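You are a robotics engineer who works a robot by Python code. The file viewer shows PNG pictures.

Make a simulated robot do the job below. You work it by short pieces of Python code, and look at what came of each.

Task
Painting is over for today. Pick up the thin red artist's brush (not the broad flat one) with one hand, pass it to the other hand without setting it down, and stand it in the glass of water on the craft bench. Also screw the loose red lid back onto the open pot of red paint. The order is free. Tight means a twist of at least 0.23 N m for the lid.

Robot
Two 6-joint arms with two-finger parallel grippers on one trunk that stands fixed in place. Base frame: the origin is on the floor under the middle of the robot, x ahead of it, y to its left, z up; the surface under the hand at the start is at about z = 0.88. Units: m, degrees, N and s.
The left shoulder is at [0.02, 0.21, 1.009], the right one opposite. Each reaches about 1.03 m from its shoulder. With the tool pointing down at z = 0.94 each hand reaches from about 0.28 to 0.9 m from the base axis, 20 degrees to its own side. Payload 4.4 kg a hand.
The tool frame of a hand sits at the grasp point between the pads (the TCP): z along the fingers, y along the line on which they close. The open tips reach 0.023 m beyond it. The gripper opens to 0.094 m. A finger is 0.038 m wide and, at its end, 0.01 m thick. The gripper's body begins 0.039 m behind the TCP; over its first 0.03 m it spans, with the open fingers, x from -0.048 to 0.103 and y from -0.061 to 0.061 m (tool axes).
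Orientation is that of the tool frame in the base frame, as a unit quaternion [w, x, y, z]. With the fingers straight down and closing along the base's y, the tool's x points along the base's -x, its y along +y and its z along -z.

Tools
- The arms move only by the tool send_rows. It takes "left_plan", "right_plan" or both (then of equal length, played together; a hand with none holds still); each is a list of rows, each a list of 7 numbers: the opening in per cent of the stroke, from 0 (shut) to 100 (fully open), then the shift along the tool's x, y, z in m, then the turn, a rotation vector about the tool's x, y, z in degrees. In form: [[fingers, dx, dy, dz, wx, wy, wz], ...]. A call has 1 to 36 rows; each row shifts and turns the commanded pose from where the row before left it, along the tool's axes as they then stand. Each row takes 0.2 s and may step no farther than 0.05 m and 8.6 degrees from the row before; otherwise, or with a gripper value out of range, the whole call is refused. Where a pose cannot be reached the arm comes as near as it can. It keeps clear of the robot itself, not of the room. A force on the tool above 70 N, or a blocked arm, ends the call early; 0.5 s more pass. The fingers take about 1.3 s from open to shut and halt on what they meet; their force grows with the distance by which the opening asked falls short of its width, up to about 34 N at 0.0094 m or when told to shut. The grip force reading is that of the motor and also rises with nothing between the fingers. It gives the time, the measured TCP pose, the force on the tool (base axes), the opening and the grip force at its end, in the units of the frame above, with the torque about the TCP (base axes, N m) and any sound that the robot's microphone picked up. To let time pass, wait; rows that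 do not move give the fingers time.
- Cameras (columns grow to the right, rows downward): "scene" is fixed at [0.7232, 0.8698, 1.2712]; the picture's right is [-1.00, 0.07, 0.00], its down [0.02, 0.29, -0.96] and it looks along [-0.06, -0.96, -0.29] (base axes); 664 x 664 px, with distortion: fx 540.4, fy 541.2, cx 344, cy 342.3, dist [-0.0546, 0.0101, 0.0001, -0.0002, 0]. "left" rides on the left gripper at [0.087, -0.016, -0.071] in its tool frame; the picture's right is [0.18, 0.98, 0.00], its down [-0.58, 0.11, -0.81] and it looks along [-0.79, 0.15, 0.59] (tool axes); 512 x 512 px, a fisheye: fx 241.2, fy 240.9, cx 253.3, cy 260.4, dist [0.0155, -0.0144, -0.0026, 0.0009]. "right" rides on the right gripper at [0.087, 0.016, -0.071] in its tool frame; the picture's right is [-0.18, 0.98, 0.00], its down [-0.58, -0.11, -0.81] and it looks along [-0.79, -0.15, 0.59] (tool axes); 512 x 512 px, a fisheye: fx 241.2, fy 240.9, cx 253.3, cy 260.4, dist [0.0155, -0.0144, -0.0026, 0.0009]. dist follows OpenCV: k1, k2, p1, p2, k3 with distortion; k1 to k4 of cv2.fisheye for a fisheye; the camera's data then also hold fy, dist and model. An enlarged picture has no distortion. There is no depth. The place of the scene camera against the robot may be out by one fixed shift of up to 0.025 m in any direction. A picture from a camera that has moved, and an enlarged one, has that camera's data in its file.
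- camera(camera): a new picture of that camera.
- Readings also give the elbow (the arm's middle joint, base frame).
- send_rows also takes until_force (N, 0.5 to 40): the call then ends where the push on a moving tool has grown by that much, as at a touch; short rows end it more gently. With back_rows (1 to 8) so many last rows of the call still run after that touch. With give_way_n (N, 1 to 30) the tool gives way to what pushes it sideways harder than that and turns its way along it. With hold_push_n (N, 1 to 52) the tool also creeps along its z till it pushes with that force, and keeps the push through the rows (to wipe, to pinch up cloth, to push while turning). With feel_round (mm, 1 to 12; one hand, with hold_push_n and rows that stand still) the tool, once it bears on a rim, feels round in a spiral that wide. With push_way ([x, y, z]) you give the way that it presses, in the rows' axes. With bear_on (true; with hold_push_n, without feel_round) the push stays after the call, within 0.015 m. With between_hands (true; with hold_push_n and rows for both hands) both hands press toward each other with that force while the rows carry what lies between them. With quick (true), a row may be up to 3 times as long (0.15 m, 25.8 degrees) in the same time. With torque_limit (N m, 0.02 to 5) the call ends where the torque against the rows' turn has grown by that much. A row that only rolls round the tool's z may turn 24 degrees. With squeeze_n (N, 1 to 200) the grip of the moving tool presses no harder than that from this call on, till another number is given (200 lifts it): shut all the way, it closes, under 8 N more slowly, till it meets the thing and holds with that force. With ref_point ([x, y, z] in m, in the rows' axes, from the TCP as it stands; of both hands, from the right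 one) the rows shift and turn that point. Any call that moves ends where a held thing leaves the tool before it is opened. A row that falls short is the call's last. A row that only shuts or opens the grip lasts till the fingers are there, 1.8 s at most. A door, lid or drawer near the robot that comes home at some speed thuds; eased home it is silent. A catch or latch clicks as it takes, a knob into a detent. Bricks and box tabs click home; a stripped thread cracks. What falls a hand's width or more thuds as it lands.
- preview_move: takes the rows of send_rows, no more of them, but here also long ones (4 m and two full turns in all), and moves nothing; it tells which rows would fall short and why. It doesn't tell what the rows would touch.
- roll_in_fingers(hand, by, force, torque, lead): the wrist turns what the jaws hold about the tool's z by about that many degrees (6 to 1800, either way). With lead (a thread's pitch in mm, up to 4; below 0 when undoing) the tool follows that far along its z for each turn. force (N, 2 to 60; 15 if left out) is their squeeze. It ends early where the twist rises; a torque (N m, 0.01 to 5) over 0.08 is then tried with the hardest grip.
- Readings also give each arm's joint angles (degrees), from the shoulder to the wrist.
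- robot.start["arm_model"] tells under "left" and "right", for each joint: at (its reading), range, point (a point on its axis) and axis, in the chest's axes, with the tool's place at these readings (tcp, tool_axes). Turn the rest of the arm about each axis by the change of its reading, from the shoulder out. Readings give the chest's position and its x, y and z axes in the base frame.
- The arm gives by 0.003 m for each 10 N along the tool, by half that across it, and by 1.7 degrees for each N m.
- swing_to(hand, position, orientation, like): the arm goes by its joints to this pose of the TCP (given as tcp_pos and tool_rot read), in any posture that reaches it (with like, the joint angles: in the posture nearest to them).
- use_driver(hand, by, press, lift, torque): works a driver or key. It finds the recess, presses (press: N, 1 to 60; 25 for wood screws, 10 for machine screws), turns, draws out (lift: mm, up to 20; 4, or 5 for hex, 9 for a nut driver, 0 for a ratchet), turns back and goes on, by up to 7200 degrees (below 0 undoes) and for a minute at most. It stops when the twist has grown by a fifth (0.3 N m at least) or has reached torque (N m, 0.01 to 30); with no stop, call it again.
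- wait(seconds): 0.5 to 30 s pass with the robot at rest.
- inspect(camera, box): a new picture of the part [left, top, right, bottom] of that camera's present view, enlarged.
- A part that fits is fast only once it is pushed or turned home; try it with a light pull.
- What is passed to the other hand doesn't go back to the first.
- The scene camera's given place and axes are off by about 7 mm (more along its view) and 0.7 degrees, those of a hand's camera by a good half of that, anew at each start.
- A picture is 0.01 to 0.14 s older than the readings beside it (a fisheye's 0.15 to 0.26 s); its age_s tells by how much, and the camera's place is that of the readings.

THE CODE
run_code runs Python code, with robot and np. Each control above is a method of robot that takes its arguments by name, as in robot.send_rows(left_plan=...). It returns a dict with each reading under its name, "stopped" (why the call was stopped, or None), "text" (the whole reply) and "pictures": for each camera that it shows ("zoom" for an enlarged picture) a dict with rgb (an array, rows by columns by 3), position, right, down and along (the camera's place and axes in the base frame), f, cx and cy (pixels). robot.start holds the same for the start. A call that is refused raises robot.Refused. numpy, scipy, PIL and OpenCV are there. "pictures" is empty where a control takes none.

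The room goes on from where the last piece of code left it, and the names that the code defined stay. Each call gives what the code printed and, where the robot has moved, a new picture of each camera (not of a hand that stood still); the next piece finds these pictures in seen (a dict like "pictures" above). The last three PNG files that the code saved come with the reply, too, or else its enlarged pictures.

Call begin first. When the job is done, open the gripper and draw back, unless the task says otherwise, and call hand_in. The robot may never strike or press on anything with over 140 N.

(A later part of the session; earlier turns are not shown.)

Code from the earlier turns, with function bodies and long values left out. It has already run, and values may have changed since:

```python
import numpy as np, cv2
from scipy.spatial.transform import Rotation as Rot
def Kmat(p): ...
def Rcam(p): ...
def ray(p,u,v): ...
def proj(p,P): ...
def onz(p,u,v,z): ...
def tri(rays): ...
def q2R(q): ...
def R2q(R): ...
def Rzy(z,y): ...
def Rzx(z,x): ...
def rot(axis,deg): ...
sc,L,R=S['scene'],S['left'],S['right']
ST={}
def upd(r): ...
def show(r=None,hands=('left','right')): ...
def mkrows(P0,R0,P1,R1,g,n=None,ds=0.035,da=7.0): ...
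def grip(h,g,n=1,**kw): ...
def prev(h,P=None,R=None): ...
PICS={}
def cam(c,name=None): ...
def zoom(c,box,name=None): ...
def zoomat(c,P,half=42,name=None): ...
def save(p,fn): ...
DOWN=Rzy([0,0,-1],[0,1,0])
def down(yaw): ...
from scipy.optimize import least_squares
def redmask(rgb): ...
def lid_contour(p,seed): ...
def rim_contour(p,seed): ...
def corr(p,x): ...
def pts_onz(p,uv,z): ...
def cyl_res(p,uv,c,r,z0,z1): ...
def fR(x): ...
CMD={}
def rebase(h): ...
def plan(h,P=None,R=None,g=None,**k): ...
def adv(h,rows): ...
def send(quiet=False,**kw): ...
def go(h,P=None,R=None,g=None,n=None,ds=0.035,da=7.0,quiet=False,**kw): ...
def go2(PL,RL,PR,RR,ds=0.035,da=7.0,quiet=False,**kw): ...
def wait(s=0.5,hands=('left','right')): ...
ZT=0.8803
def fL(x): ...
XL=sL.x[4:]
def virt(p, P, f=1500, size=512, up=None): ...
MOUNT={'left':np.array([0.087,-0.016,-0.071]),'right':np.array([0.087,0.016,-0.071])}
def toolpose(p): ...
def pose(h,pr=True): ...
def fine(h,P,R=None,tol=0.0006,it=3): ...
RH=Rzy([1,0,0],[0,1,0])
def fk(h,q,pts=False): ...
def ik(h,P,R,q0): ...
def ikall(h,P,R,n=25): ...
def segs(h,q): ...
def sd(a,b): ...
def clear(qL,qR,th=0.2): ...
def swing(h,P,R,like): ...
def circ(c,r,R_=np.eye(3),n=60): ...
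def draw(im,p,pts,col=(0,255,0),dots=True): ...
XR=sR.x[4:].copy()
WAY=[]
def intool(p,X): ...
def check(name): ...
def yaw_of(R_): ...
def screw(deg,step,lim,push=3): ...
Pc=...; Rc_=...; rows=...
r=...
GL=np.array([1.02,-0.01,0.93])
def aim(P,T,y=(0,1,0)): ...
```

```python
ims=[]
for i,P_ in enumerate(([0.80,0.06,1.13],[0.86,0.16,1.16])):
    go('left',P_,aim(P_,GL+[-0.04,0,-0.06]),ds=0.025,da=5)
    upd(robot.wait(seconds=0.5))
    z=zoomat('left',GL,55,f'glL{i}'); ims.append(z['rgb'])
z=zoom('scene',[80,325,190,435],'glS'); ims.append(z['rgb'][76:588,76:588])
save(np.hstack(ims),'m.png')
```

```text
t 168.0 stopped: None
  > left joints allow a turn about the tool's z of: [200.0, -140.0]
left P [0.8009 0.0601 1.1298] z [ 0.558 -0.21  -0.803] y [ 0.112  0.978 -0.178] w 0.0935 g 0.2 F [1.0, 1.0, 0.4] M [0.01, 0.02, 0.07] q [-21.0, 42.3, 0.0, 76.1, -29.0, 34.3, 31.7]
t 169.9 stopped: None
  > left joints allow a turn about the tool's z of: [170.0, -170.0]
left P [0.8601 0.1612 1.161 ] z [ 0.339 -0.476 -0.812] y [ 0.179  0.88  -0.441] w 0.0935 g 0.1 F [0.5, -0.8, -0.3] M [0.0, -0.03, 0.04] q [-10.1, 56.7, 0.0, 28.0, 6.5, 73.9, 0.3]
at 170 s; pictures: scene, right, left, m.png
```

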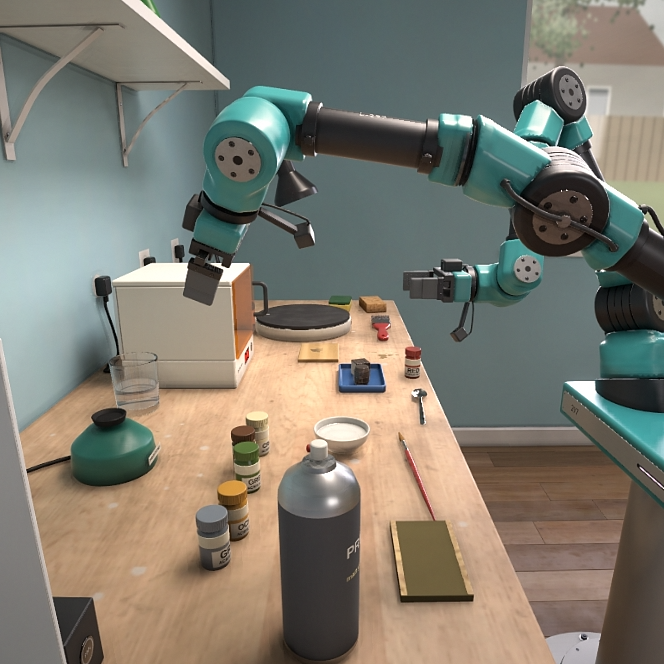

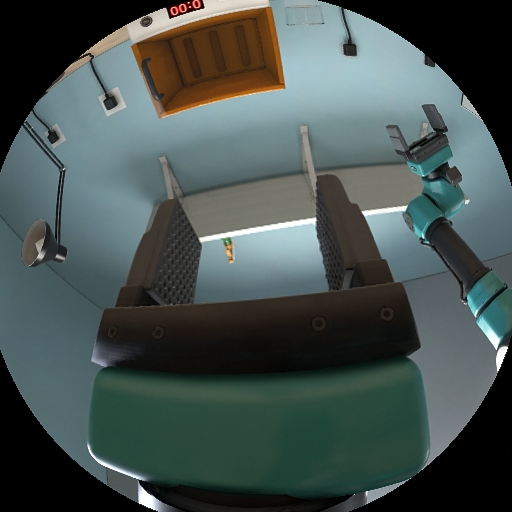

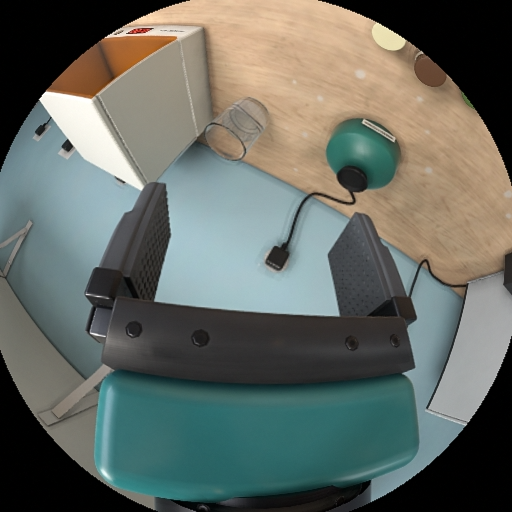

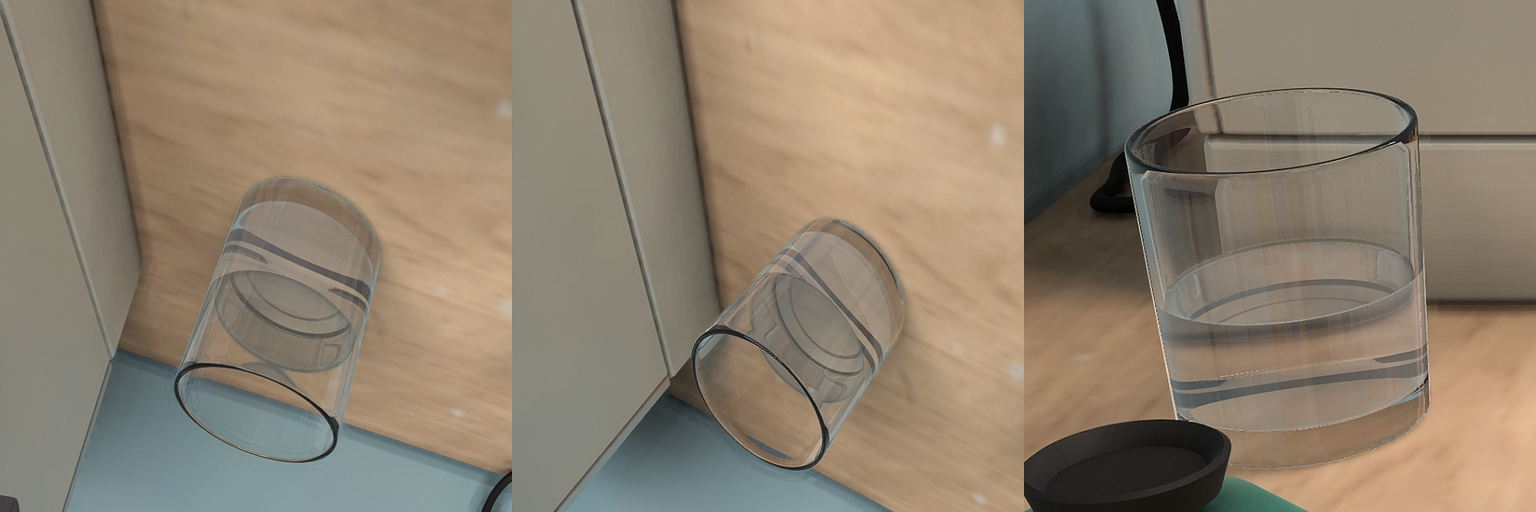

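```python
rp=[np.array([(174,388),(200,362),(255,371),(305,395),(339,432),(322,459),(297,462),(240,450),(195,420)],float),np.array([(180,362),(204,325),(253,345),(296,390),(318,440),(288,471),(228,445),(193,405)],float)]
bp=[np.array([(247,192),(284,176),(330,188),(368,218),(382,250)],float),np.array([(296,226),(320,218),(358,238),(386,275),(394,305)],float)]
G=[corr(PICS[f'glL{i}'],XL) for i in range(2)]
def f(x): return 1000*np.concatenate([cyl_res(G[i],rp[i],x[:2],x[2],x[3],x[3]) for i in range(2)]+[cyl_res(G[i],bp[i],x[:2],x[4],ZT,ZT) for i in range(2)])
s=least_squares(f,[1.02,-0.01,0.04,0.97,0.037]); print(s.x,s.fun.round(1))
GLASS=s.x
pL=corr(PICS['glL1_full'],XL)
print('box base corners',onz(pL,203,28,ZT),onz(G[0],140,265,ZT),onz(G[0],105,60,ZT),onz(G[1],207,315,ZT),onz(G[1],170,30,ZT))
print('box top front-left',tri([ray(pL,97,97),ray(sc,231,283)]),'back-left',tri([ray(pL,146,186),ray(sc,115,281)]))
print('mixer',tri([ray(pL,351,180),ray(sc,109,415)]))
print('shelf corner',tri([ray(sc,229,84),ray(PICS['potR8_full'],178,245)]))
# brush
for nm,a,b in(('lidL1_full',(262,101),(408,141)),('lidL7_full',(374,159),None)):
    p=corr(PICS[nm],XL); print(onz(p,*a,ZT+0.003), onz(p,*b,ZT+0.002) if b else None)
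p=corr(PICS['brL1'],XL)
for uv in [(8,329),(35,334),(64,339),(100,345),(150,354),(198,362)]: print(onz(p,*uv,ZT+0.004))
print('board corners',[onz(p,*uv,ZT+0.008) for uv in [(216,351),(167,407),(240,428),(296,378)]])
```

```text
[ 1.0367 -0.0039  0.0405  0.9711  0.0348] [-0.5  0.2 -1.3 -0.8  0.4 -0.5 -0.7  1.6 -0.8 -0.8  1.7  0.5 -0.1  1.7 -0.9 -0.3  0.6  0.6 -0.1 -0.8 -0.2  0.1  0.1  0.4 -0.6  0.1  0.4]
box base corners [ 0.8789 -0.0918  0.8803] [ 1.0964 -0.0998  0.8803] [ 0.9772 -0.0917  0.8803] [ 1.0918 -0.0999  0.8803] [ 0.9512 -0.0896  0.8803]
box top front-left (array([ 0.8531, -0.034 ,  1.1043]), [0.0008632761092909566, 0.0008632761092905817]) back-left (array([ 1.062 , -0.0851,  1.0958]), [0.006792115899492855, 0.006792115899492749])
mixer (array([0.9929, 0.1951, 0.9713]), [0.0007521904648483818, 0.0007521904648484198])
shelf corner (array([ 0.9292, -0.4954,  1.4577]), [0.04083085812801846, 0.04083085812801868])
[0.5943 0.1278 0.8833] [0.5822 0.3467 0.8823]
[0.5947 0.1296 0.8833] None
[0.595  0.1277 0.8843]
[0.5937 0.1566 0.8843]
[0.5919 0.1885 0.8843]
[0.5894 0.2293 0.8843]
[0.5864 0.2888 0.8843]
[0.5828 0.3484 0.8843]
board corners [array([0.5688, 0.3552, 0.8883]), array([0.6353, 0.351 , 0.8883]), array([0.6423, 0.476 , 0.8883]), array([0.5738, 0.4743, 0.8883])]
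at 170 s; pictures: none, as the robot has not moved
```

```python
def track(h,q,poses,n=8,pr=True):
    P0,R0=fk(h,q); out=[]
    for P1,R1 in poses:
        rv=Rot.from_matrix(R0.T@R1).as_rotvec(); worst=0; q6=[]
        for t in np.linspace(0,1,n+1)[1:]:
            q,e=ik(h,P0+(np.array(P1)-P0)*t,R0@Rot.from_rotvec(rv*t).as_matrix(),q); worst=max(worst,e); q6.append(abs(q[5]))
        if pr: print(h,np.array(P1),q.round(0),'err',round(worst,1),'min|q6|',round(min(q6)))
        P0,R0=np.array(P1,float),R1; out.append(q)
    return out
def azp(az,pitch): return rot([0,0,1],az)@rot([0,1,0],pitch)@RH
qd,_=ik('right',np.array([0.52,-0.15,1.13]),DOWN,[-20,16,0,110,-21,62,32])
HB=np.array([0.58,0.03,1.08])
for azr in (60,80):
    oR=track('right',qd,[([0.591,0.21,1.02],down(93)),([0.591,0.21,0.904],down(93)),([0.591,0.21,1.05],down(93)),(HB,azp(azr,0))])
oL=track('left',ST['left']['q'],[([0.66,0.2,1.2],DOWN),([0.50,0.45,1.2],DOWN),([0.55,0.16,1.22],azp(-60,30)),(HB+[0,0,0.09],azp(-60,30))])
print(clear(oL[1],oR[1],0.3)); print(clear(oL[-1],oR[-1],0.2))
for az in (-25,-35,-45):
  for lean in (22,30):
    R_=azp(az,30-lean); b=R_@np.array([np.sin(np.radians(60)),0,0.5]); hz=np.array([np.cos(np.radians(az)),np.sin(np.radians(az)),0])
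    tip=np.array([1.037,-0.004,0.893])+hz*(0.078*np.tan(np.radians(lean))-0.034); Pt=tip-b*0.175
    print(az,lean); o=track('left',oL[-1],[(Pt-b*0.12,R_),(Pt,R_)]); print('   cam',Pt+R_@MOUNT['left'],'wrist',fk('left',o[-1],True)[2][5])
```

```text
right [0.591 0.21  1.02 ] [-44.  56.   0.  75. -16.  64. -40.] err 0.0 min|q6| 59
right [0.591 0.21  0.904] [-42.  62.   0.  81. -19.  52. -38.] err 0.0 min|q6| 52
right [0.591 0.21  1.05 ] [-45.  54.   0.  73. -15.  68. -41.] err 0.0 min|q6| 54
right [0.58 0.03 1.08] [  -9.   35.    0.  113.  116.   54. -160.] err 0.0 min|q6| 23
right [0.591 0.21  1.02 ] [-44.  56.   0.  75. -16.  64. -40.] err 0.0 min|q6| 59
right [0.591 0.21  0.904] [-42.  62.   0.  81. -19.  52. -38.] err 0.0 min|q6| 52
right [0.591 0.21  1.05 ] [-45.  54.   0.  73. -15.  68. -41.] err 0.0 min|q6| 54
right [0.58 0.03 1.08] [  -9.   38.    0.  102.   91.   63. -140.] err 0.0 min|q6| 37
left [0.66 0.2  1.2 ] [-18.  31.   0.  74. -19.  81.  22.] err 0.0 min|q6| 71
left [0.5  0.45 1.2 ] [  4.   9.   0.  96. -21.  75.   1.] err 0.0 min|q6| 75
left [0.55 0.16 1.22] [-10.   9.   0. 104.  43.  41. -82.] err 0.0 min|q6| 40
left [0.58 0.03 1.17] [-20.  19.   0. 103.  50.  27. -84.] err 0.0 min|q6| 27
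{'hand-fore': np.float64(0.299), 'fing-fore': np.float64(0.275), 'fing-hand': np.float64(0.275)}
{'hand-hand': np.float64(0.13), 'hand-fing': np.float64(0.112), 'cam-hand': np.float64(0.145), 'cam-fing': np.float64(0.107), 'fing-fore': np.float64(0.183), 'fing-hand': np.float64(0.085), 'fing-cam': np.float64(0.179), 'fing-fing': np.float64(0.081)}
-25 22
left [0.9346 0.0438 1.1665] [-14.  56.   0.  46.  56.   8. -76.] err 0.0 min|q6| 8
left [0.9753 0.0248 1.0553] [-11.  69.   0.  34.  70.  10. -91.] err 0.0 min|q6| 8
   cam [0.8939 0.0451 0.979 ] wrist [0.8164 0.0989 1.08  ]
-25 30
left [0.9133 0.0537 1.1485] [  -7.   53.    0.   56.  123.   20. -145.] err 0.0 min|q6| 20
left [0.9677 0.0283 1.0446] [  -6.   68.    0.   40.  118.   20. -140.] err 0.0 min|q6| 20
   cam [0.8966 0.0438 0.9576] wrist [0.8072 0.1032 1.0446]
-35 22
left [0.9444 0.0608 1.1665] [-11.  59.   0.  37.  54.  23. -76.] err 0.0 min|q6| 23
left [0.9813 0.035  1.0553] [ -9.  72.   0.  25.  59.  24. -81.] err 0.0 min|q6| 23
   cam [0.9046 0.0692 0.979 ] wrist [0.8376 0.1356 1.0799]
-35 30
left [0.9252 0.0743 1.1485] [  -6.   56.    0.   47.   90.   27. -112.] err 0.0 min|q6| 27
left [0.9744 0.0399 1.0446] [  -6.   71.    0.   30.   88.   27. -110.] err 0.0 min|q6| 27
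   cam [0.907  0.0675 0.9576] wrist [0.8293 0.1414 1.0446]
-45 22
left [0.9571 0.0759 1.1665] [ -8.  66.   0.  19.  49.  41. -70.] err 0.0 min|q6| 28
left [0.9889 0.0441 1.0553] [ -8.  82.   0.   3.  49.  41. -69.] err 6.0 min|q6| 41
   cam [0.9193 0.0911 0.979 ] wrist [0.8574 0.166  1.0787]
-45 30
left [0.9405 0.0925 1.1485] [ -4.  61.   0.  34.  74.  39. -95.] err 0.0 min|q6| 29
left [0.9829 0.0501 1.0446] [ -5.  80.   0.   9.  67.  41. -86.] err 0.0 min|q6| 39
   cam [0.9214 0.089  0.9576] wrist [0.8577 0.1753 1.0446]
at 170 s; pictures: none, as the robot has not moved
```

```python
go('left',[0.66,0.2,1.2],DOWN,quiet=True)
go('left',[0.50,0.46,1.2],DOWN)
q0=np.array(ST['right']['q'])
for t in np.linspace(0,1,6):
    P_,R_=fk('right',q0+(qd-q0)*t); print(P_,P_+R_@MOUNT['right'])
swing('right',[0.52,-0.15,1.13],DOWN,qd)
go('right',[0.591,0.21,1.02],down(93),g=45)
pose('right')
```

```text
t 174.2 stopped: None
  > left joints allow a turn about the tool's z of: [170.0, -170.0]
left P [0.4956 0.4596 1.1987] z [ 0.002  0.002 -1.   ] y [-0.01   1.     0.002] w 0.0935 g 0.1 F [-0.7, -0.5, 0.3] M [0.0, 0.02, 0.0] q [5.1, 8.3, 0.0, 95.8, -20.8, 74.9, 0.5]
[ 0.5206 -0.14    1.0712] [ 0.4494 -0.1244  0.9843]
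[ 0.5534 -0.0818  1.0568] [ 0.4575 -0.0752  0.9967]
[ 0.5601 -0.0458  1.0531] [ 0.4504 -0.0574  1.0268]
[ 0.5513 -0.0458  1.0596] [ 0.441  -0.0693  1.0717]
[ 0.5369 -0.0838  1.0822] [ 0.4355 -0.0993  1.1306]
[ 0.52 -0.15  1.13] [ 0.433 -0.134  1.201]
t 178.8 stopped: None
right P [ 0.5205 -0.1506  1.1299] z [-0.002 -0.    -1.   ] y [-0.006  1.     0.   ] w 0.0655 g 0.1 F [0.2, 0.3, -0.3] M [0.01, 0.0, 0.01] q [-24.8, 18.3, 0.0, 108.8, -20.3, 63.1, 35.4]
t 182.0 stopped: None
  > right joints allow a turn about the tool's z of: [210.0, -130.0]
right P [0.5914 0.2104 1.0181] z [ 0.003 -0.006 -1.   ] y [-0.999 -0.048 -0.003] w 0.0428 g 0.0 F [0.7, 0.4, 0.2] M [0.01, 0.01, 0.01] q [-44.1, 55.9, 0.0, 75.2, -16.1, 64.2, -39.9]
right cam-pose [0.59   0.2093 1.018 ] z [ 0.001  -0.0036 -1.    ] y [-0.9987 -0.0509 -0.0008]
at 182 s; pictures: scene, right, left
```

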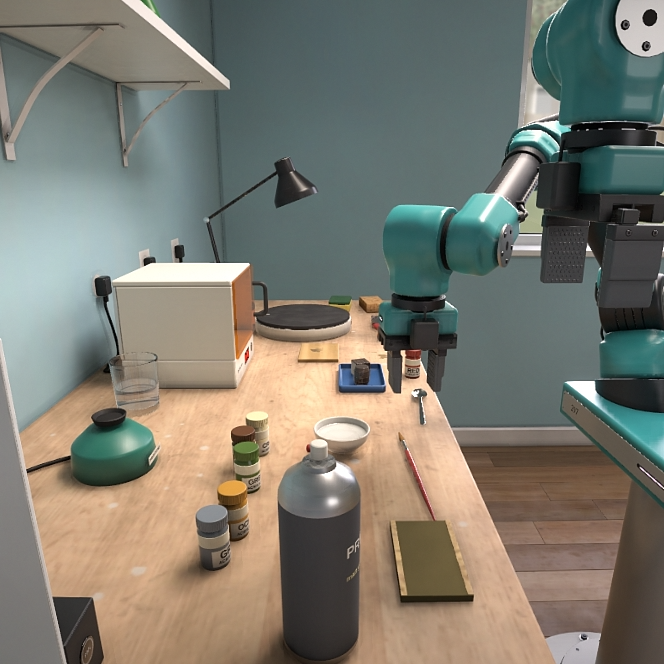

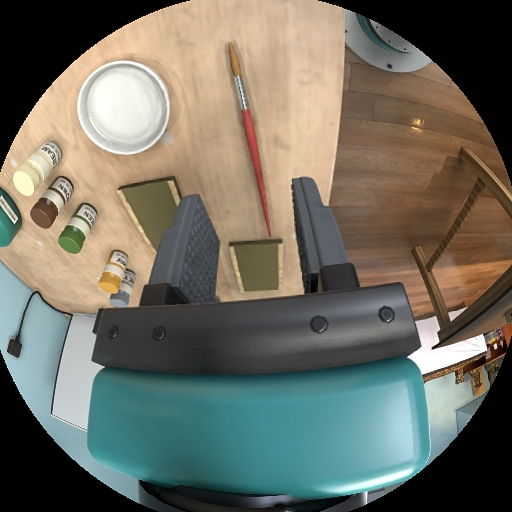

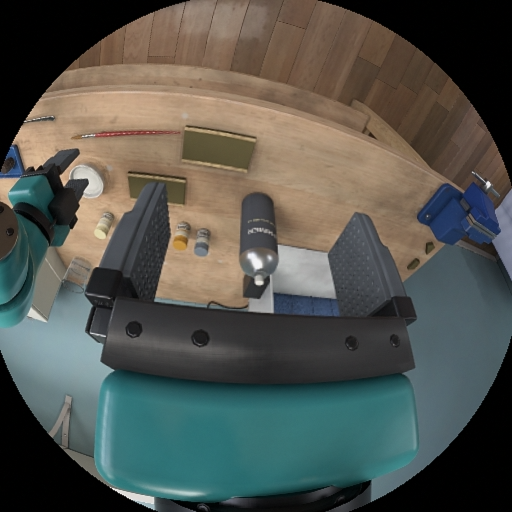

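```python
def ortho(p,x0,x1,y0,y1,z,res):
    xs=np.arange(x0,x1,res);ys=np.arange(y0,y1,res); Y,X=np.meshgrid(ys,xs)
    uv=proj(p,np.c_[X.ravel(),Y.ravel(),np.full(X.size,z)]).astype(np.float32)
    return cv2.remap(p['rgb'],uv[:,0].reshape(X.shape),uv[:,1].reshape(X.shape),cv2.INTER_CUBIC),xs,ys
z=zoom('right',[150,35,360,245],'brR1')
im,xs,ys=ortho(corr(z,XR),0.56,0.62,0.11,0.37,ZT+0.0035,0.0002)
m=redmask(im)
for y in np.arange(0.19,0.35,0.02):
    j=np.argmin(abs(ys-y)); k=np.where(m[:,j])[0]
    if len(k): print(round(y,3),round((xs[k[0]]+xs[k[-1]])/2,4),round(xs[k[-1]]-xs[k[0]],4))
save(im,'m.png')
go('right',[0.591,0.215,0.93],down(93.2),g=32,ds=0.015)
pose('right')
z=zoomat('right',[0.591,0.215,0.89],90,'brR2')
```

```text
0.19 0.5925 0.0066
0.21 0.5919 0.0082
0.23 0.5912 0.008
0.25 0.5905 0.007
0.27 0.5898 0.0064
0.29 0.5892 0.0056
0.31 0.5886 0.0048
0.33 0.5879 0.0038
t 183.8 stopped: None
  > right joints allow a turn about the tool's z of: [210.0, -130.0]
right P [0.591  0.2148 0.9279] z [ 0.003 -0.003 -1.   ] y [-0.999 -0.048 -0.003] w 0.0297 g 0.1 F [0.1, 0.8, 0.1] M [-0.05, 0.0, -0.02] q [-42.5, 61.0, 0.0, 79.7, -18.2, 54.6, -37.8]
right cam-pose [0.5897 0.2153 0.9259] z [ 0.0004 -0.0014 -1.    ] y [-0.9988 -0.0497 -0.0004]
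at 184 s; pictures: scene, right, m.png
```

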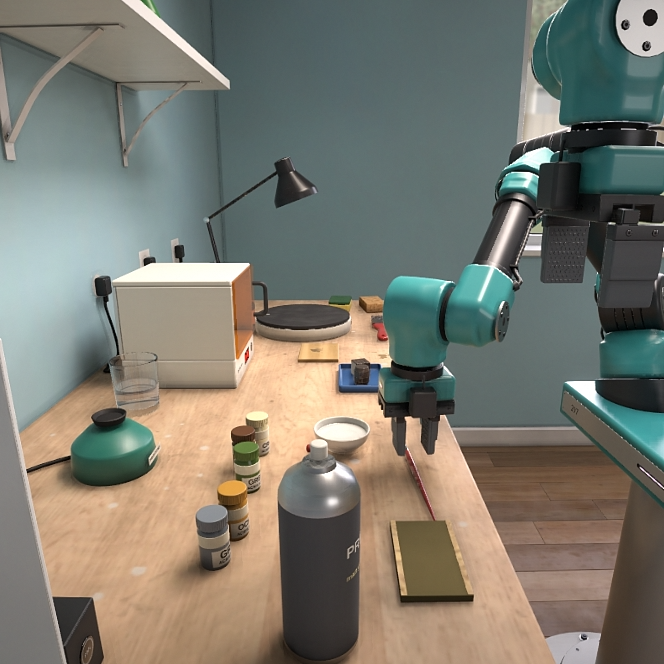

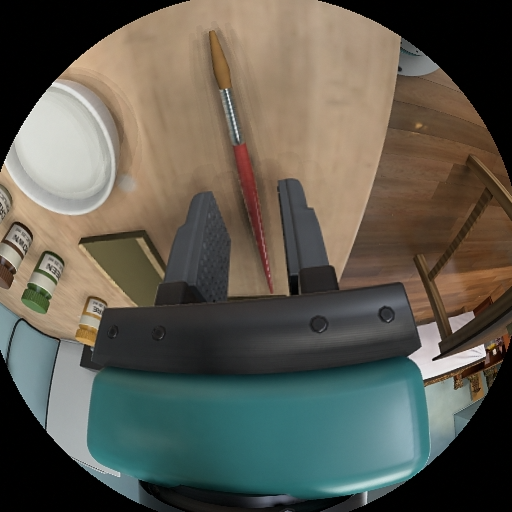

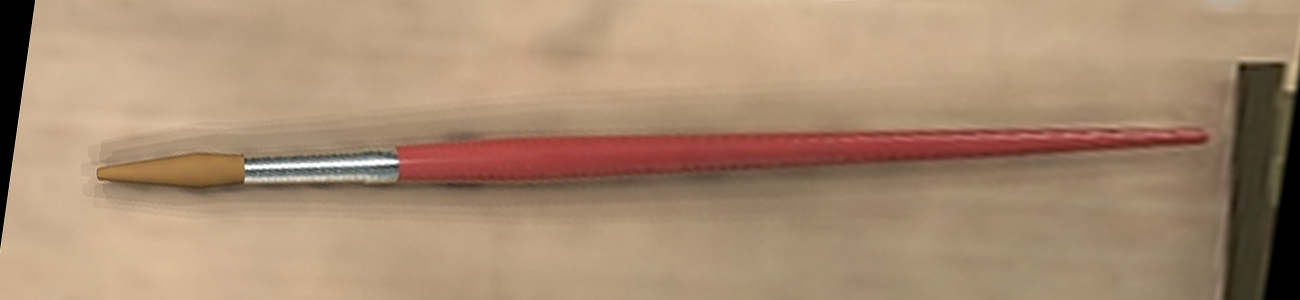

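```python
go('right',[0.5922,0.216,0.913],down(92.7),ds=0.008,quiet=True)
r=go('right',[0.5922,0.216,0.897],down(92.7),ds=0.0015,until_force=2.5)
P0,R0=pose('right')
z=zoomat('right',[0.591,0.215,0.885],70,'brR3')
```

```text
rebase right cmd was [0.5922 0.216  0.897 ]
t 187.0 stopped: stopped in row 8 (right hand): the force on the tool changed by as much as was asked; the commanded pose now lies on the row's line, as far along as the tool got
  > right joints allow a turn about the tool's z of: [210.0, -130.0]
  > stopped in row 8 (right hand): the force on the tool changed by as much as was asked; the commanded pose now lies on the row's line, as far along as the tool got
right P [0.5916 0.216  0.9034] z [ 0.003 -0.003 -1.   ] y [-0.999 -0.051 -0.003] w 0.0297 g 0.1 F [0.7, 0.2, 1.0] M [0.03, -0.01, 0.01] q [-42.0, 62.7, 0.0, 80.2, -18.9, 52.3, -37.4]
right cam-pose [0.5906 0.2162 0.9002] z [ 0.0008  0.0003 -1.    ] y [-0.9986 -0.0532 -0.0008]
at 187 s; pictures: scene, right, 289_zoom.png
```

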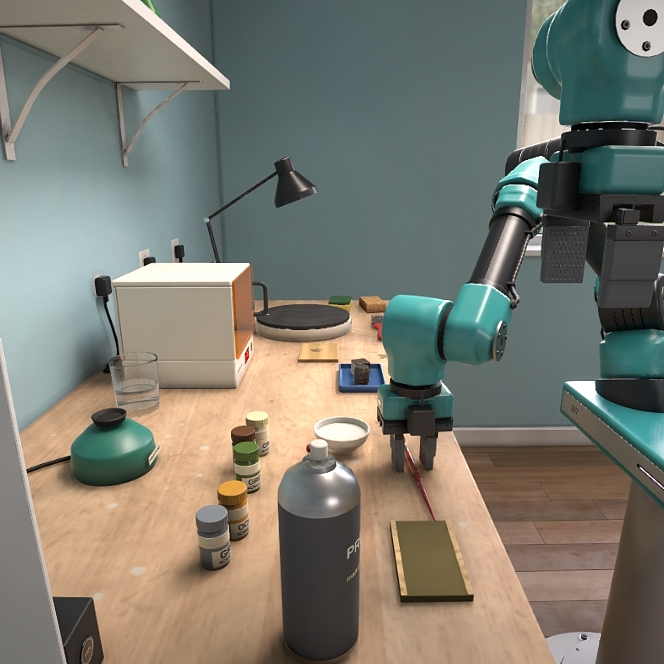

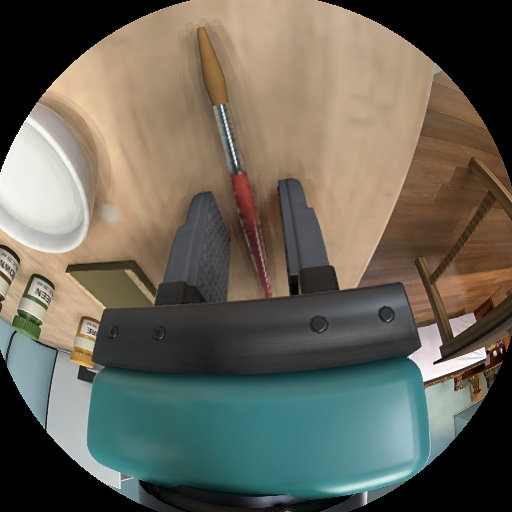

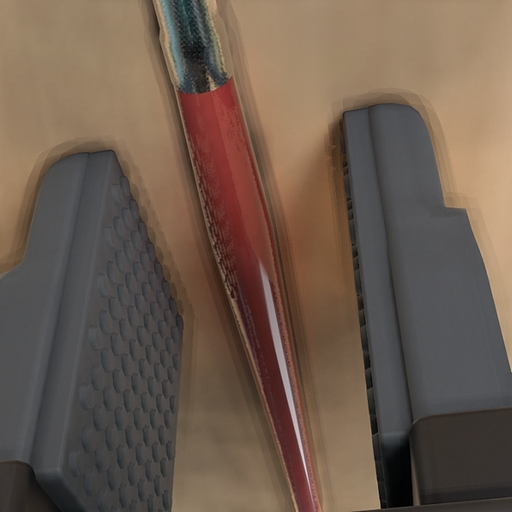

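```python
send(right_plan=[[18,0,0,-0.0004,0,0,0]]*1+[[18,0,0,0,0,0,0]]*2,squeeze_n=22,quiet=True)
send(right_plan=[[0,0,0,0,0,0,0]],squeeze_n=22)
wait(0.6,('right',))
r=go('right',CMD['right']['P']+[0,0,0.008],ds=0.002)
wait(1.0,('right',))
P0,R0=pose('right')
z=zoomat('right',[0.591,0.2,0.89],90,'brR4')
z=zoomat('scene',[0.591,0.23,0.895],65)
```

```text
t 189.1 stopped: None
  > right joints allow a turn about the tool's z of: [210.0, -130.0]
right P [0.5919 0.2161 0.9035] z [ 0.001 -0.001 -1.   ] y [-0.999 -0.048 -0.001] w 0.0079 g 22.3 F [0.0, -0.1, -0.1] M [0.01, -0.03, 0.0] q [-42.0, 62.7, 0.0, 80.1, -18.9, 52.4, -37.1]
right P [0.5919 0.2161 0.9035] z [ 0.001 -0.001 -1.   ] y [-0.999 -0.048 -0.001] w 0.0079 g 22.9 F [0.2, -0.1, 0.2] M [0.01, -0.01, 0.0] q [-42.0, 62.7, 0.0, 80.1, -18.9, 52.4, -37.1]
t 190.9 stopped: None
  > right joints allow a turn about the tool's z of: [210.0, -130.0]
right P [0.5916 0.2149 0.9108] z [ 0.003  0.    -1.   ] y [-0.999 -0.045 -0.003] w 0.0079 g 22.9 F [-0.4, -0.6, -0.7] M [0.0, 0.0, 0.0] q [-42.1, 62.2, 0.0, 79.9, -18.6, 53.1, -37.3]
right P [0.5915 0.2148 0.9104] z [ 0.003 -0.003 -1.   ] y [-0.999 -0.045 -0.003] w 0.0079 g 23.2 F [-0.8, 0.7, -0.4] M [-0.01, 0.0, 0.0] q [-42.1, 62.2, 0.0, 79.9, -18.6, 53.1, -37.3]
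right cam-pose [0.591  0.2163 0.9092] z [ 0.0002 -0.0005 -1.    ] y [-0.9989 -0.0467 -0.0001]
at 192 s; pictures: scene, right, 298_zoom.png, 300_zoom.png
```

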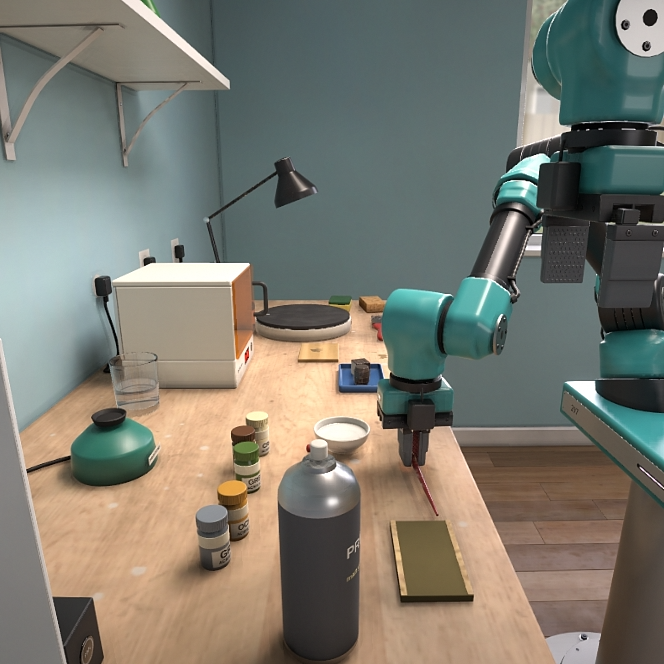

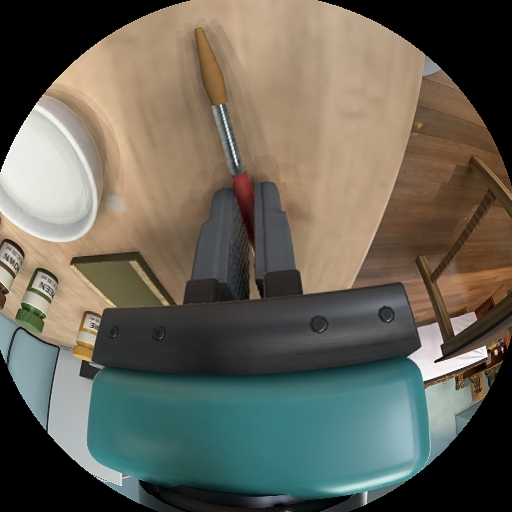

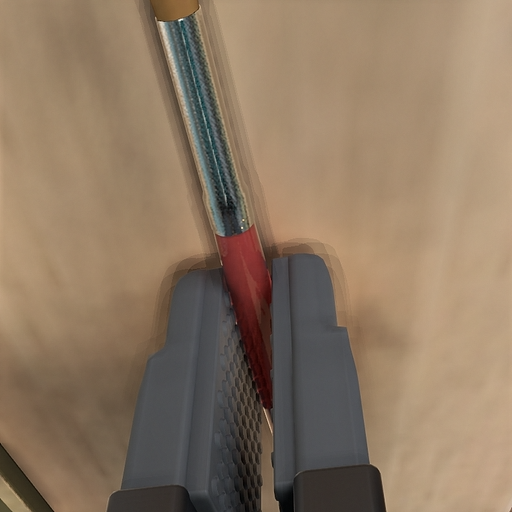

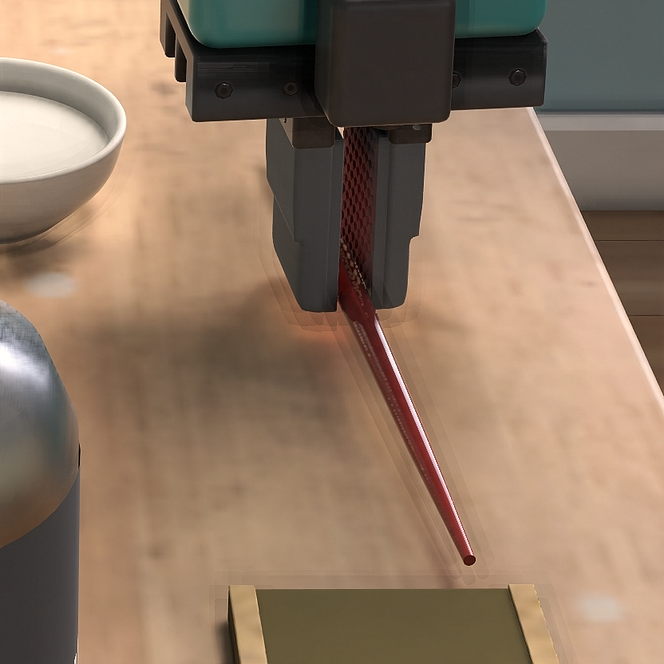

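```python
r=go('right',CMD['right']['P']+[0,0,0.03],ds=0.005,quiet=True)
if not r['stopped']:
    wait(1.0,('right',))
    r=go('right',[0.595,0.20,1.06],ds=0.012)
if not r['stopped']:
    HB=np.array([0.60,0.02,1.07]); RHB=azp(75,0)
    track('right',ST['right']['q'],[(HB,RHB)]); prev('right',HB,RHB)
```

```text
right P [0.5915 0.216  0.9415] z [ 0.001 -0.001 -1.   ] y [-0.999 -0.048 -0.001] w 0.0079 g 22.8 F [-0.2, -1.1, 0.1] M [-0.03, 0.02, -0.04] q [-42.8, 60.3, 0.0, 78.8, -17.7, 56.2, -37.9]
t 197.1 stopped: None
  > right joints allow a turn about the tool's z of: [210.0, -130.0]
right P [0.5961 0.1989 1.0577] z [ 0.001 -0.001 -1.   ] y [-0.999 -0.045 -0.001] w 0.0079 g 23.0 F [-0.4, -0.2, 0.6] M [0.03, 0.03, 0.01] q [-44.0, 53.7, 0.0, 72.7, -15.4, 68.6, -41.1]
right [0.6  0.02 1.07] [  -7.   39.    0.  101.   95.   60. -143.] err 0.0 min|q6| 35
every row is in reach
at 197 s; pictures: scene, right
```

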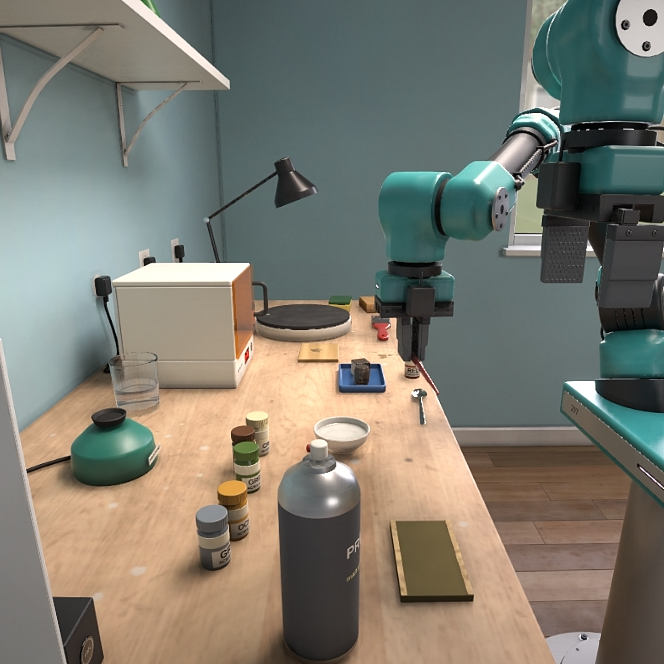

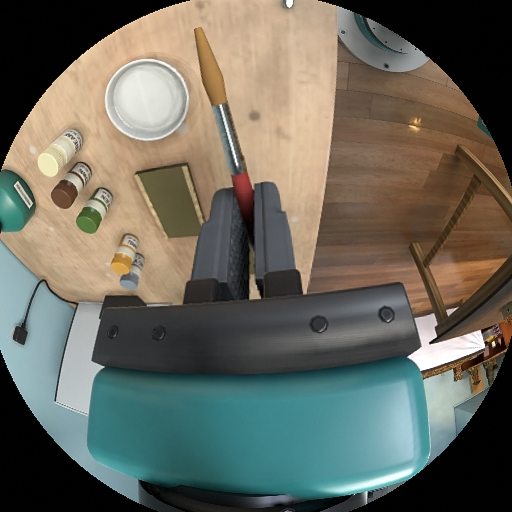

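```python
r=go('right',HB,RHB,ds=0.015,da=4)
PR,RR=pose('right')
AX=HB+RHB[:,2]*0.019; RLH=azp(-50,30); PG=AX+[0,0,0.087]
pre=PG-RLH[:,2]*0.085
o=track('left',ST['left']['q'],[(pre+[0,0.08,0.04],RLH),(pre,RLH),(PG,RLH)]); print(clear(o[-1],ST['right']['q']))
if not r['stopped']:
    go('left',pre+[0,0.08,0.04],RLH,g=50,quiet=True)
    go('left',pre,RLH,ds=0.02)
    pose('left')
    z=zoomat('left',PG-[0,0,0.02],100,'hoL1')
    s=zoomat('scene',PG-[0,0,0.05],95,'hoS1')
```

```text
t 202.1 stopped: None
  > right joints allow a turn about the tool's z of: [310.0, -30.0]
right P [0.6002 0.0213 1.0707] z [0.263 0.965 0.001] y [-0.965  0.263  0.001] w 0.0079 g 23.3 F [0.0, 0.9, -0.2] M [0.01, -0.01, -0.03] q [-7.5, 38.6, 0.0, 101.5, 95.2, 60.3, -142.8]
right cam-pose [0.5996 0.0203 1.0692] z [0.264  0.9645 0.0021] y [-0.9645  0.264   0.0008]
left [0.5576 0.1747 1.2395] [-12.   6.   0. 105.  38.  33. -71.] err 0.0 min|q6| 33
left [0.5576 0.0947 1.1995] [-19.  11.   0. 109.  42.  22. -73.] err 0.0 min|q6| 22
left [0.6049 0.0384 1.157 ] [-20.  21.   0. 104.  50.  17. -80.] err 0.0 min|q6| 17
{'hand-hand': np.float64(0.135), 'hand-fing': np.float64(0.111), 'cam-hand': np.float64(0.149), 'cam-fing': np.float64(0.115), 'fing-hand': np.float64(0.091), 'fing-cam': np.float64(0.184), 'fing-fing': np.float64(0.078)}
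t 206.1 stopped: None
  > left joints allow a turn about the tool's z of: [100.0, -240.0]
left P [0.5551 0.0943 1.1969] z [ 0.566 -0.657 -0.498] y [0.759 0.651 0.003] w 0.0474 g 0.0 F [0.4, -0.5, -0.4] M [0.0, 0.01, 0.01] q [-18.8, 10.6, 0.0, 109.6, 42.9, 20.7, -73.1]
left cam-pose [0.5547 0.0958 1.1971] z [ 0.5654 -0.6562 -0.4998] y [0.7591 0.6509 0.0042]
at 206 s; pictures: scene, right, left, 313_zoom.png, 315_zoom.png
```

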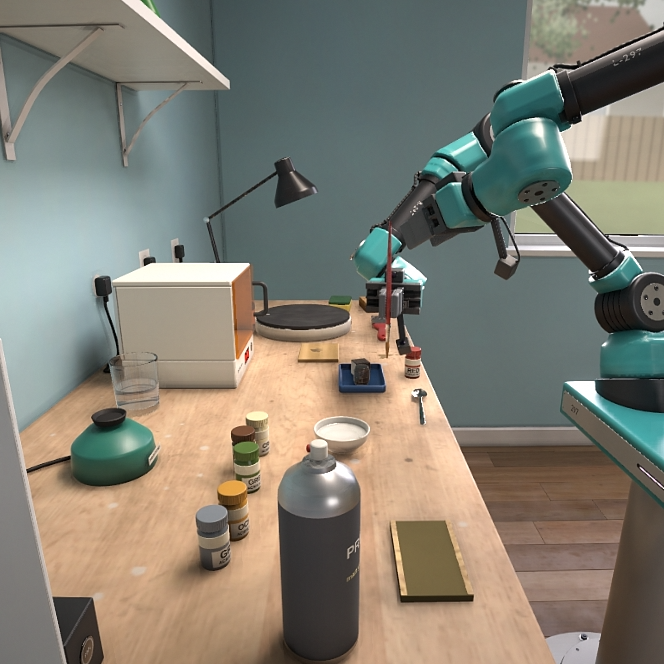

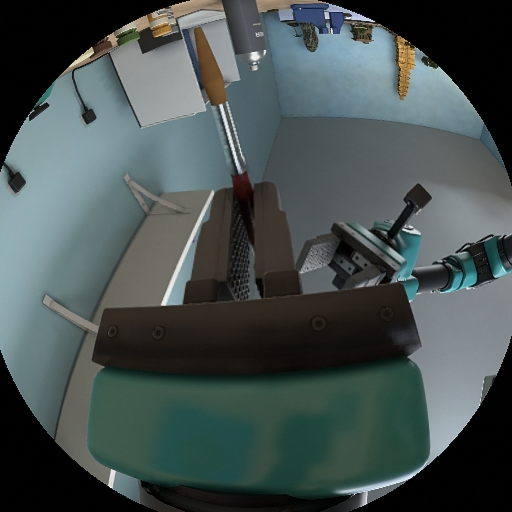

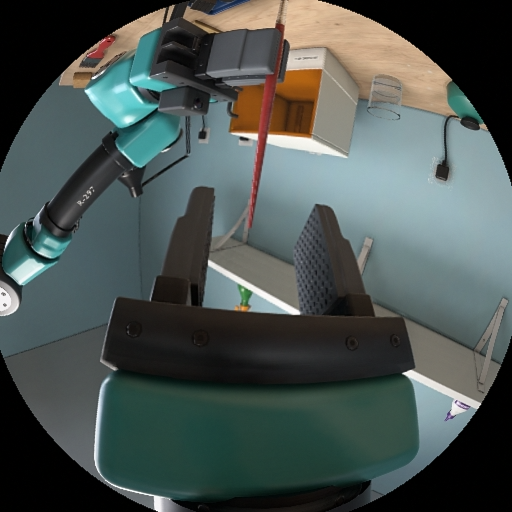

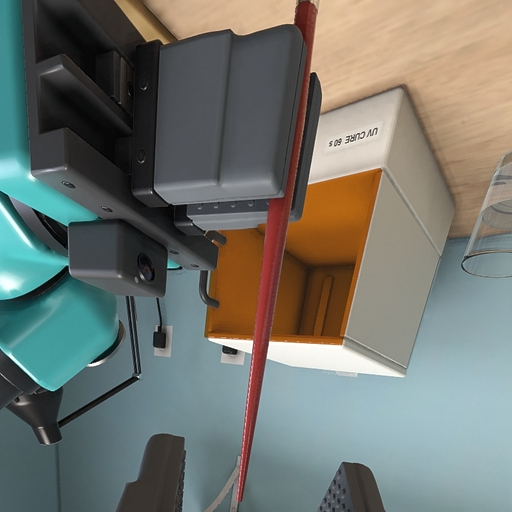

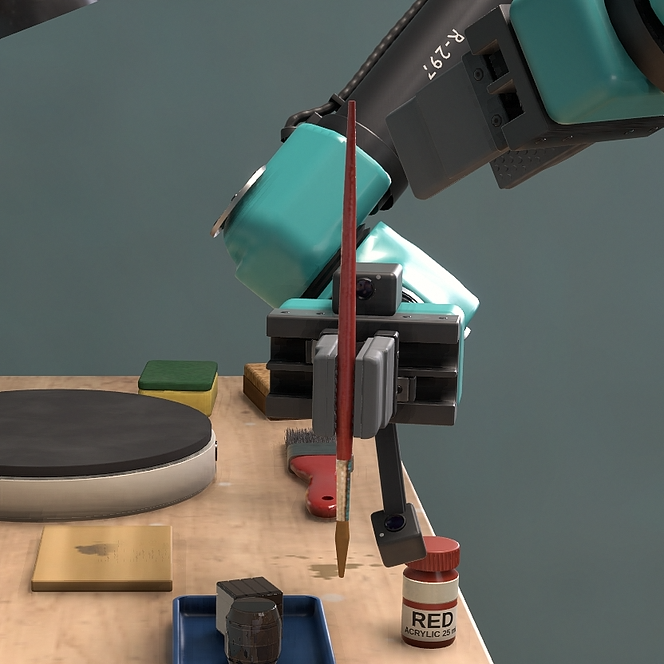

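```python
def onplane(p,u,v,P0,n):
    o,d=ray(p,u,v); return o+d*((P0-o)@n)/(d@n)
q=corr(PICS['hoL1'],XL)
pts=np.array([onplane(q,u,v,PR,RR[:,1]) for u,v in[(307,8),(278,212),(259,350),(246,450),(240,501)]]); print(pts)
k=np.polyfit(pts[:,2],pts[:,:2],1); print(k)
PG=np.r_[k[0]*1.157+k[1],1.157]; print(PG)
go('left',PG-RLH[:,2]*0.03+[0.001,0,0.001],RLH,ds=0.012,until_force=3,quiet=True)
P0,R0=pose('left'); print('brush pt in left tool',R0.T@(PG-P0))
r=go('left',CMD['left']['P']+(PG-P0),RLH,ds=0.006,until_force=3)
P0,R0=pose('left'); print('brush pt in left tool',R0.T@(PG-P0))
z=zoomat('left',PG,100,'hoL2')
s=zoomat('scene',PG-[0,0,0.05],95,'hoS2')
```

```text
[[0.6041 0.0367 1.0369]
 [0.6044 0.0377 1.0894]
 [0.6048 0.0389 1.1363]
 [0.6052 0.0404 1.1785]
 [0.6056 0.0416 1.2033]]
[[0.0088 0.0291]
 [0.5948 0.0063]]
[0.6051 0.0399 1.157 ]
left cam-pose [0.5875 0.0617 1.1722] z [ 0.5655 -0.6576 -0.4978] y [0.7595 0.6505 0.0033]
brush pt in left tool [-0.0008 -0.0009  0.0318]
t 210.5 stopped: None
  > left joints allow a turn about the tool's z of: [90.0, -250.0]
left P [0.6066 0.0375 1.1556] z [ 0.566 -0.657 -0.498] y [0.759 0.651 0.003] w 0.0474 g 0.0 F [0.3, -0.1, 0.2] M [0.02, -0.04, -0.02] q [-20.2, 20.8, 0.0, 103.7, 50.7, 16.8, -80.5]
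left cam-pose [0.6073 0.0394 1.1553] z [ 0.5645 -0.657  -0.4997] y [0.7596 0.6504 0.003 ]
brush pt in left tool [-0.0005 -0.0014 -0.0025]
at 210 s; pictures: scene, left, 322_zoom.png, 324_zoom.png
```

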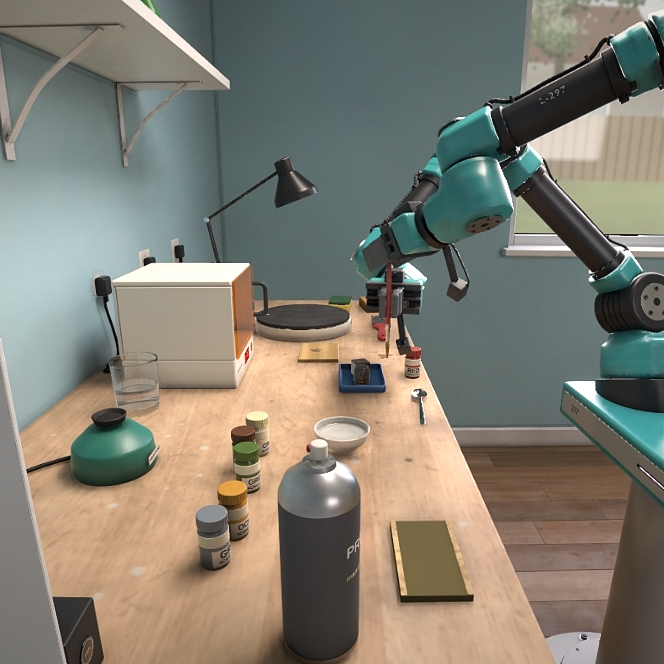

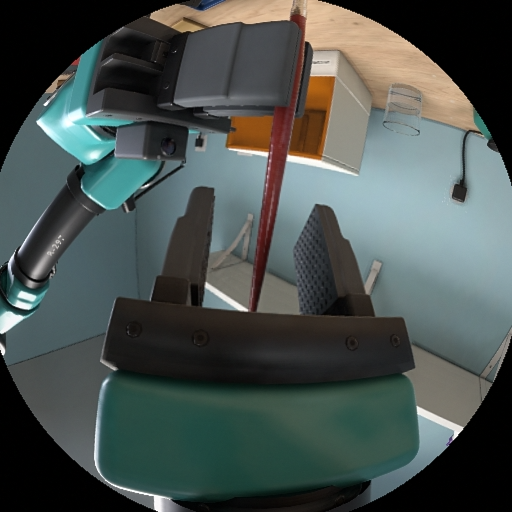

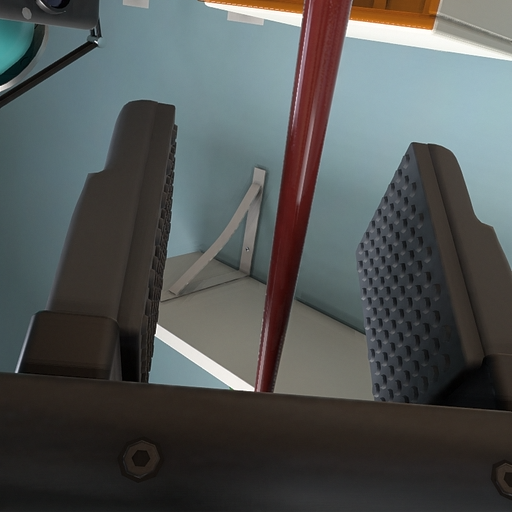

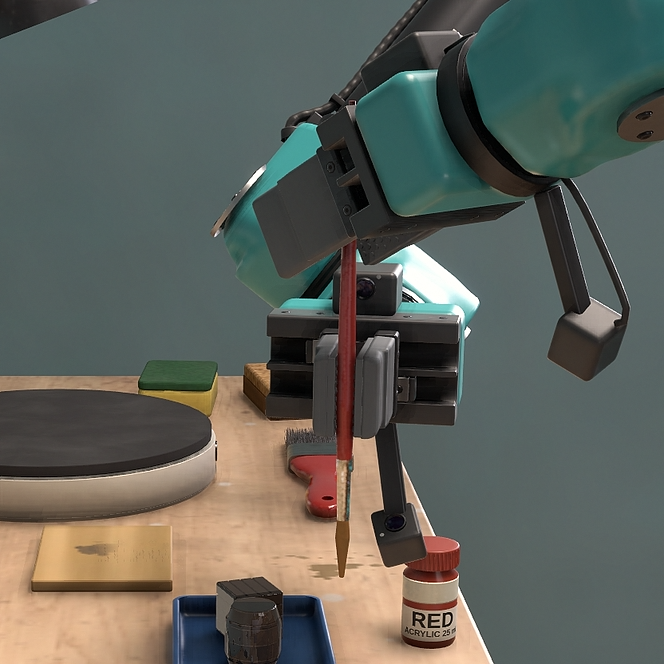

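```python
go('left',CMD['left']['P']+R0@[0,-0.0013,-0.003],RLH,quiet=True)
P0,R0=pose('left'); print('brush pt in left tool',R0.T@(PG-P0))
send(left_plan=[[16,0,0,0,0,0,0]],squeeze_n=200,quiet=True)
send(left_plan=[[10,0,0,0,0,0,0],[7,0,0,0,0,0,0],[4,0,0,0,0,0,0],[2,0,0,0,0,0,0],[0,0,0,0,0,0,0],[0,0,0,0,0,0,0]])
wait(1.0)
z=zoomat('left',PG,100,'hoL3')
s=zoomat('scene',PG-[0,0,0.05],95,'hoS3')
```

```text
left cam-pose [0.6045 0.0397 1.1563] z [ 0.5649 -0.6568 -0.4995] y [0.7593 0.6507 0.0032]
brush pt in left tool [-0.0008  0.0006 -0.0002]
t 214.1 stopped: None
  > left joints allow a turn about the tool's z of: [90.0, -250.0]
left P [0.6034 0.0404 1.1562] z [ 0.564 -0.658 -0.498] y [0.76  0.65  0.001] w 0.0048 g 33.6 F [-0.4, 0.5, 0.2] M [-0.02, 0.05, 0.02] q [-20.2, 20.5, 0.0, 104.0, 50.6, 16.8, -80.3]
left P [0.6034 0.0404 1.1562] z [ 0.564 -0.658 -0.498] y [0.76  0.65  0.001] w 0.0048 g 33.9 F [0.4, 0.2, 0.3] M [0.03, 0.05, -0.01] q [-20.2, 20.5, 0.0, 104.0, 50.6, 16.9, -80.3]
right P [0.6002 0.0214 1.0705] z [0.264 0.964 0.003] y [-0.964  0.264  0.001] w 0.008 g 23.7 F [0.2, 0.1, -0.7] M [0.03, -0.09, 0.02] q [-7.5, 38.6, 0.0, 101.5, 95.3, 60.4, -143.0]
at 215 s; pictures: scene, right, left, 332_zoom.png, 334_zoom.png
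```

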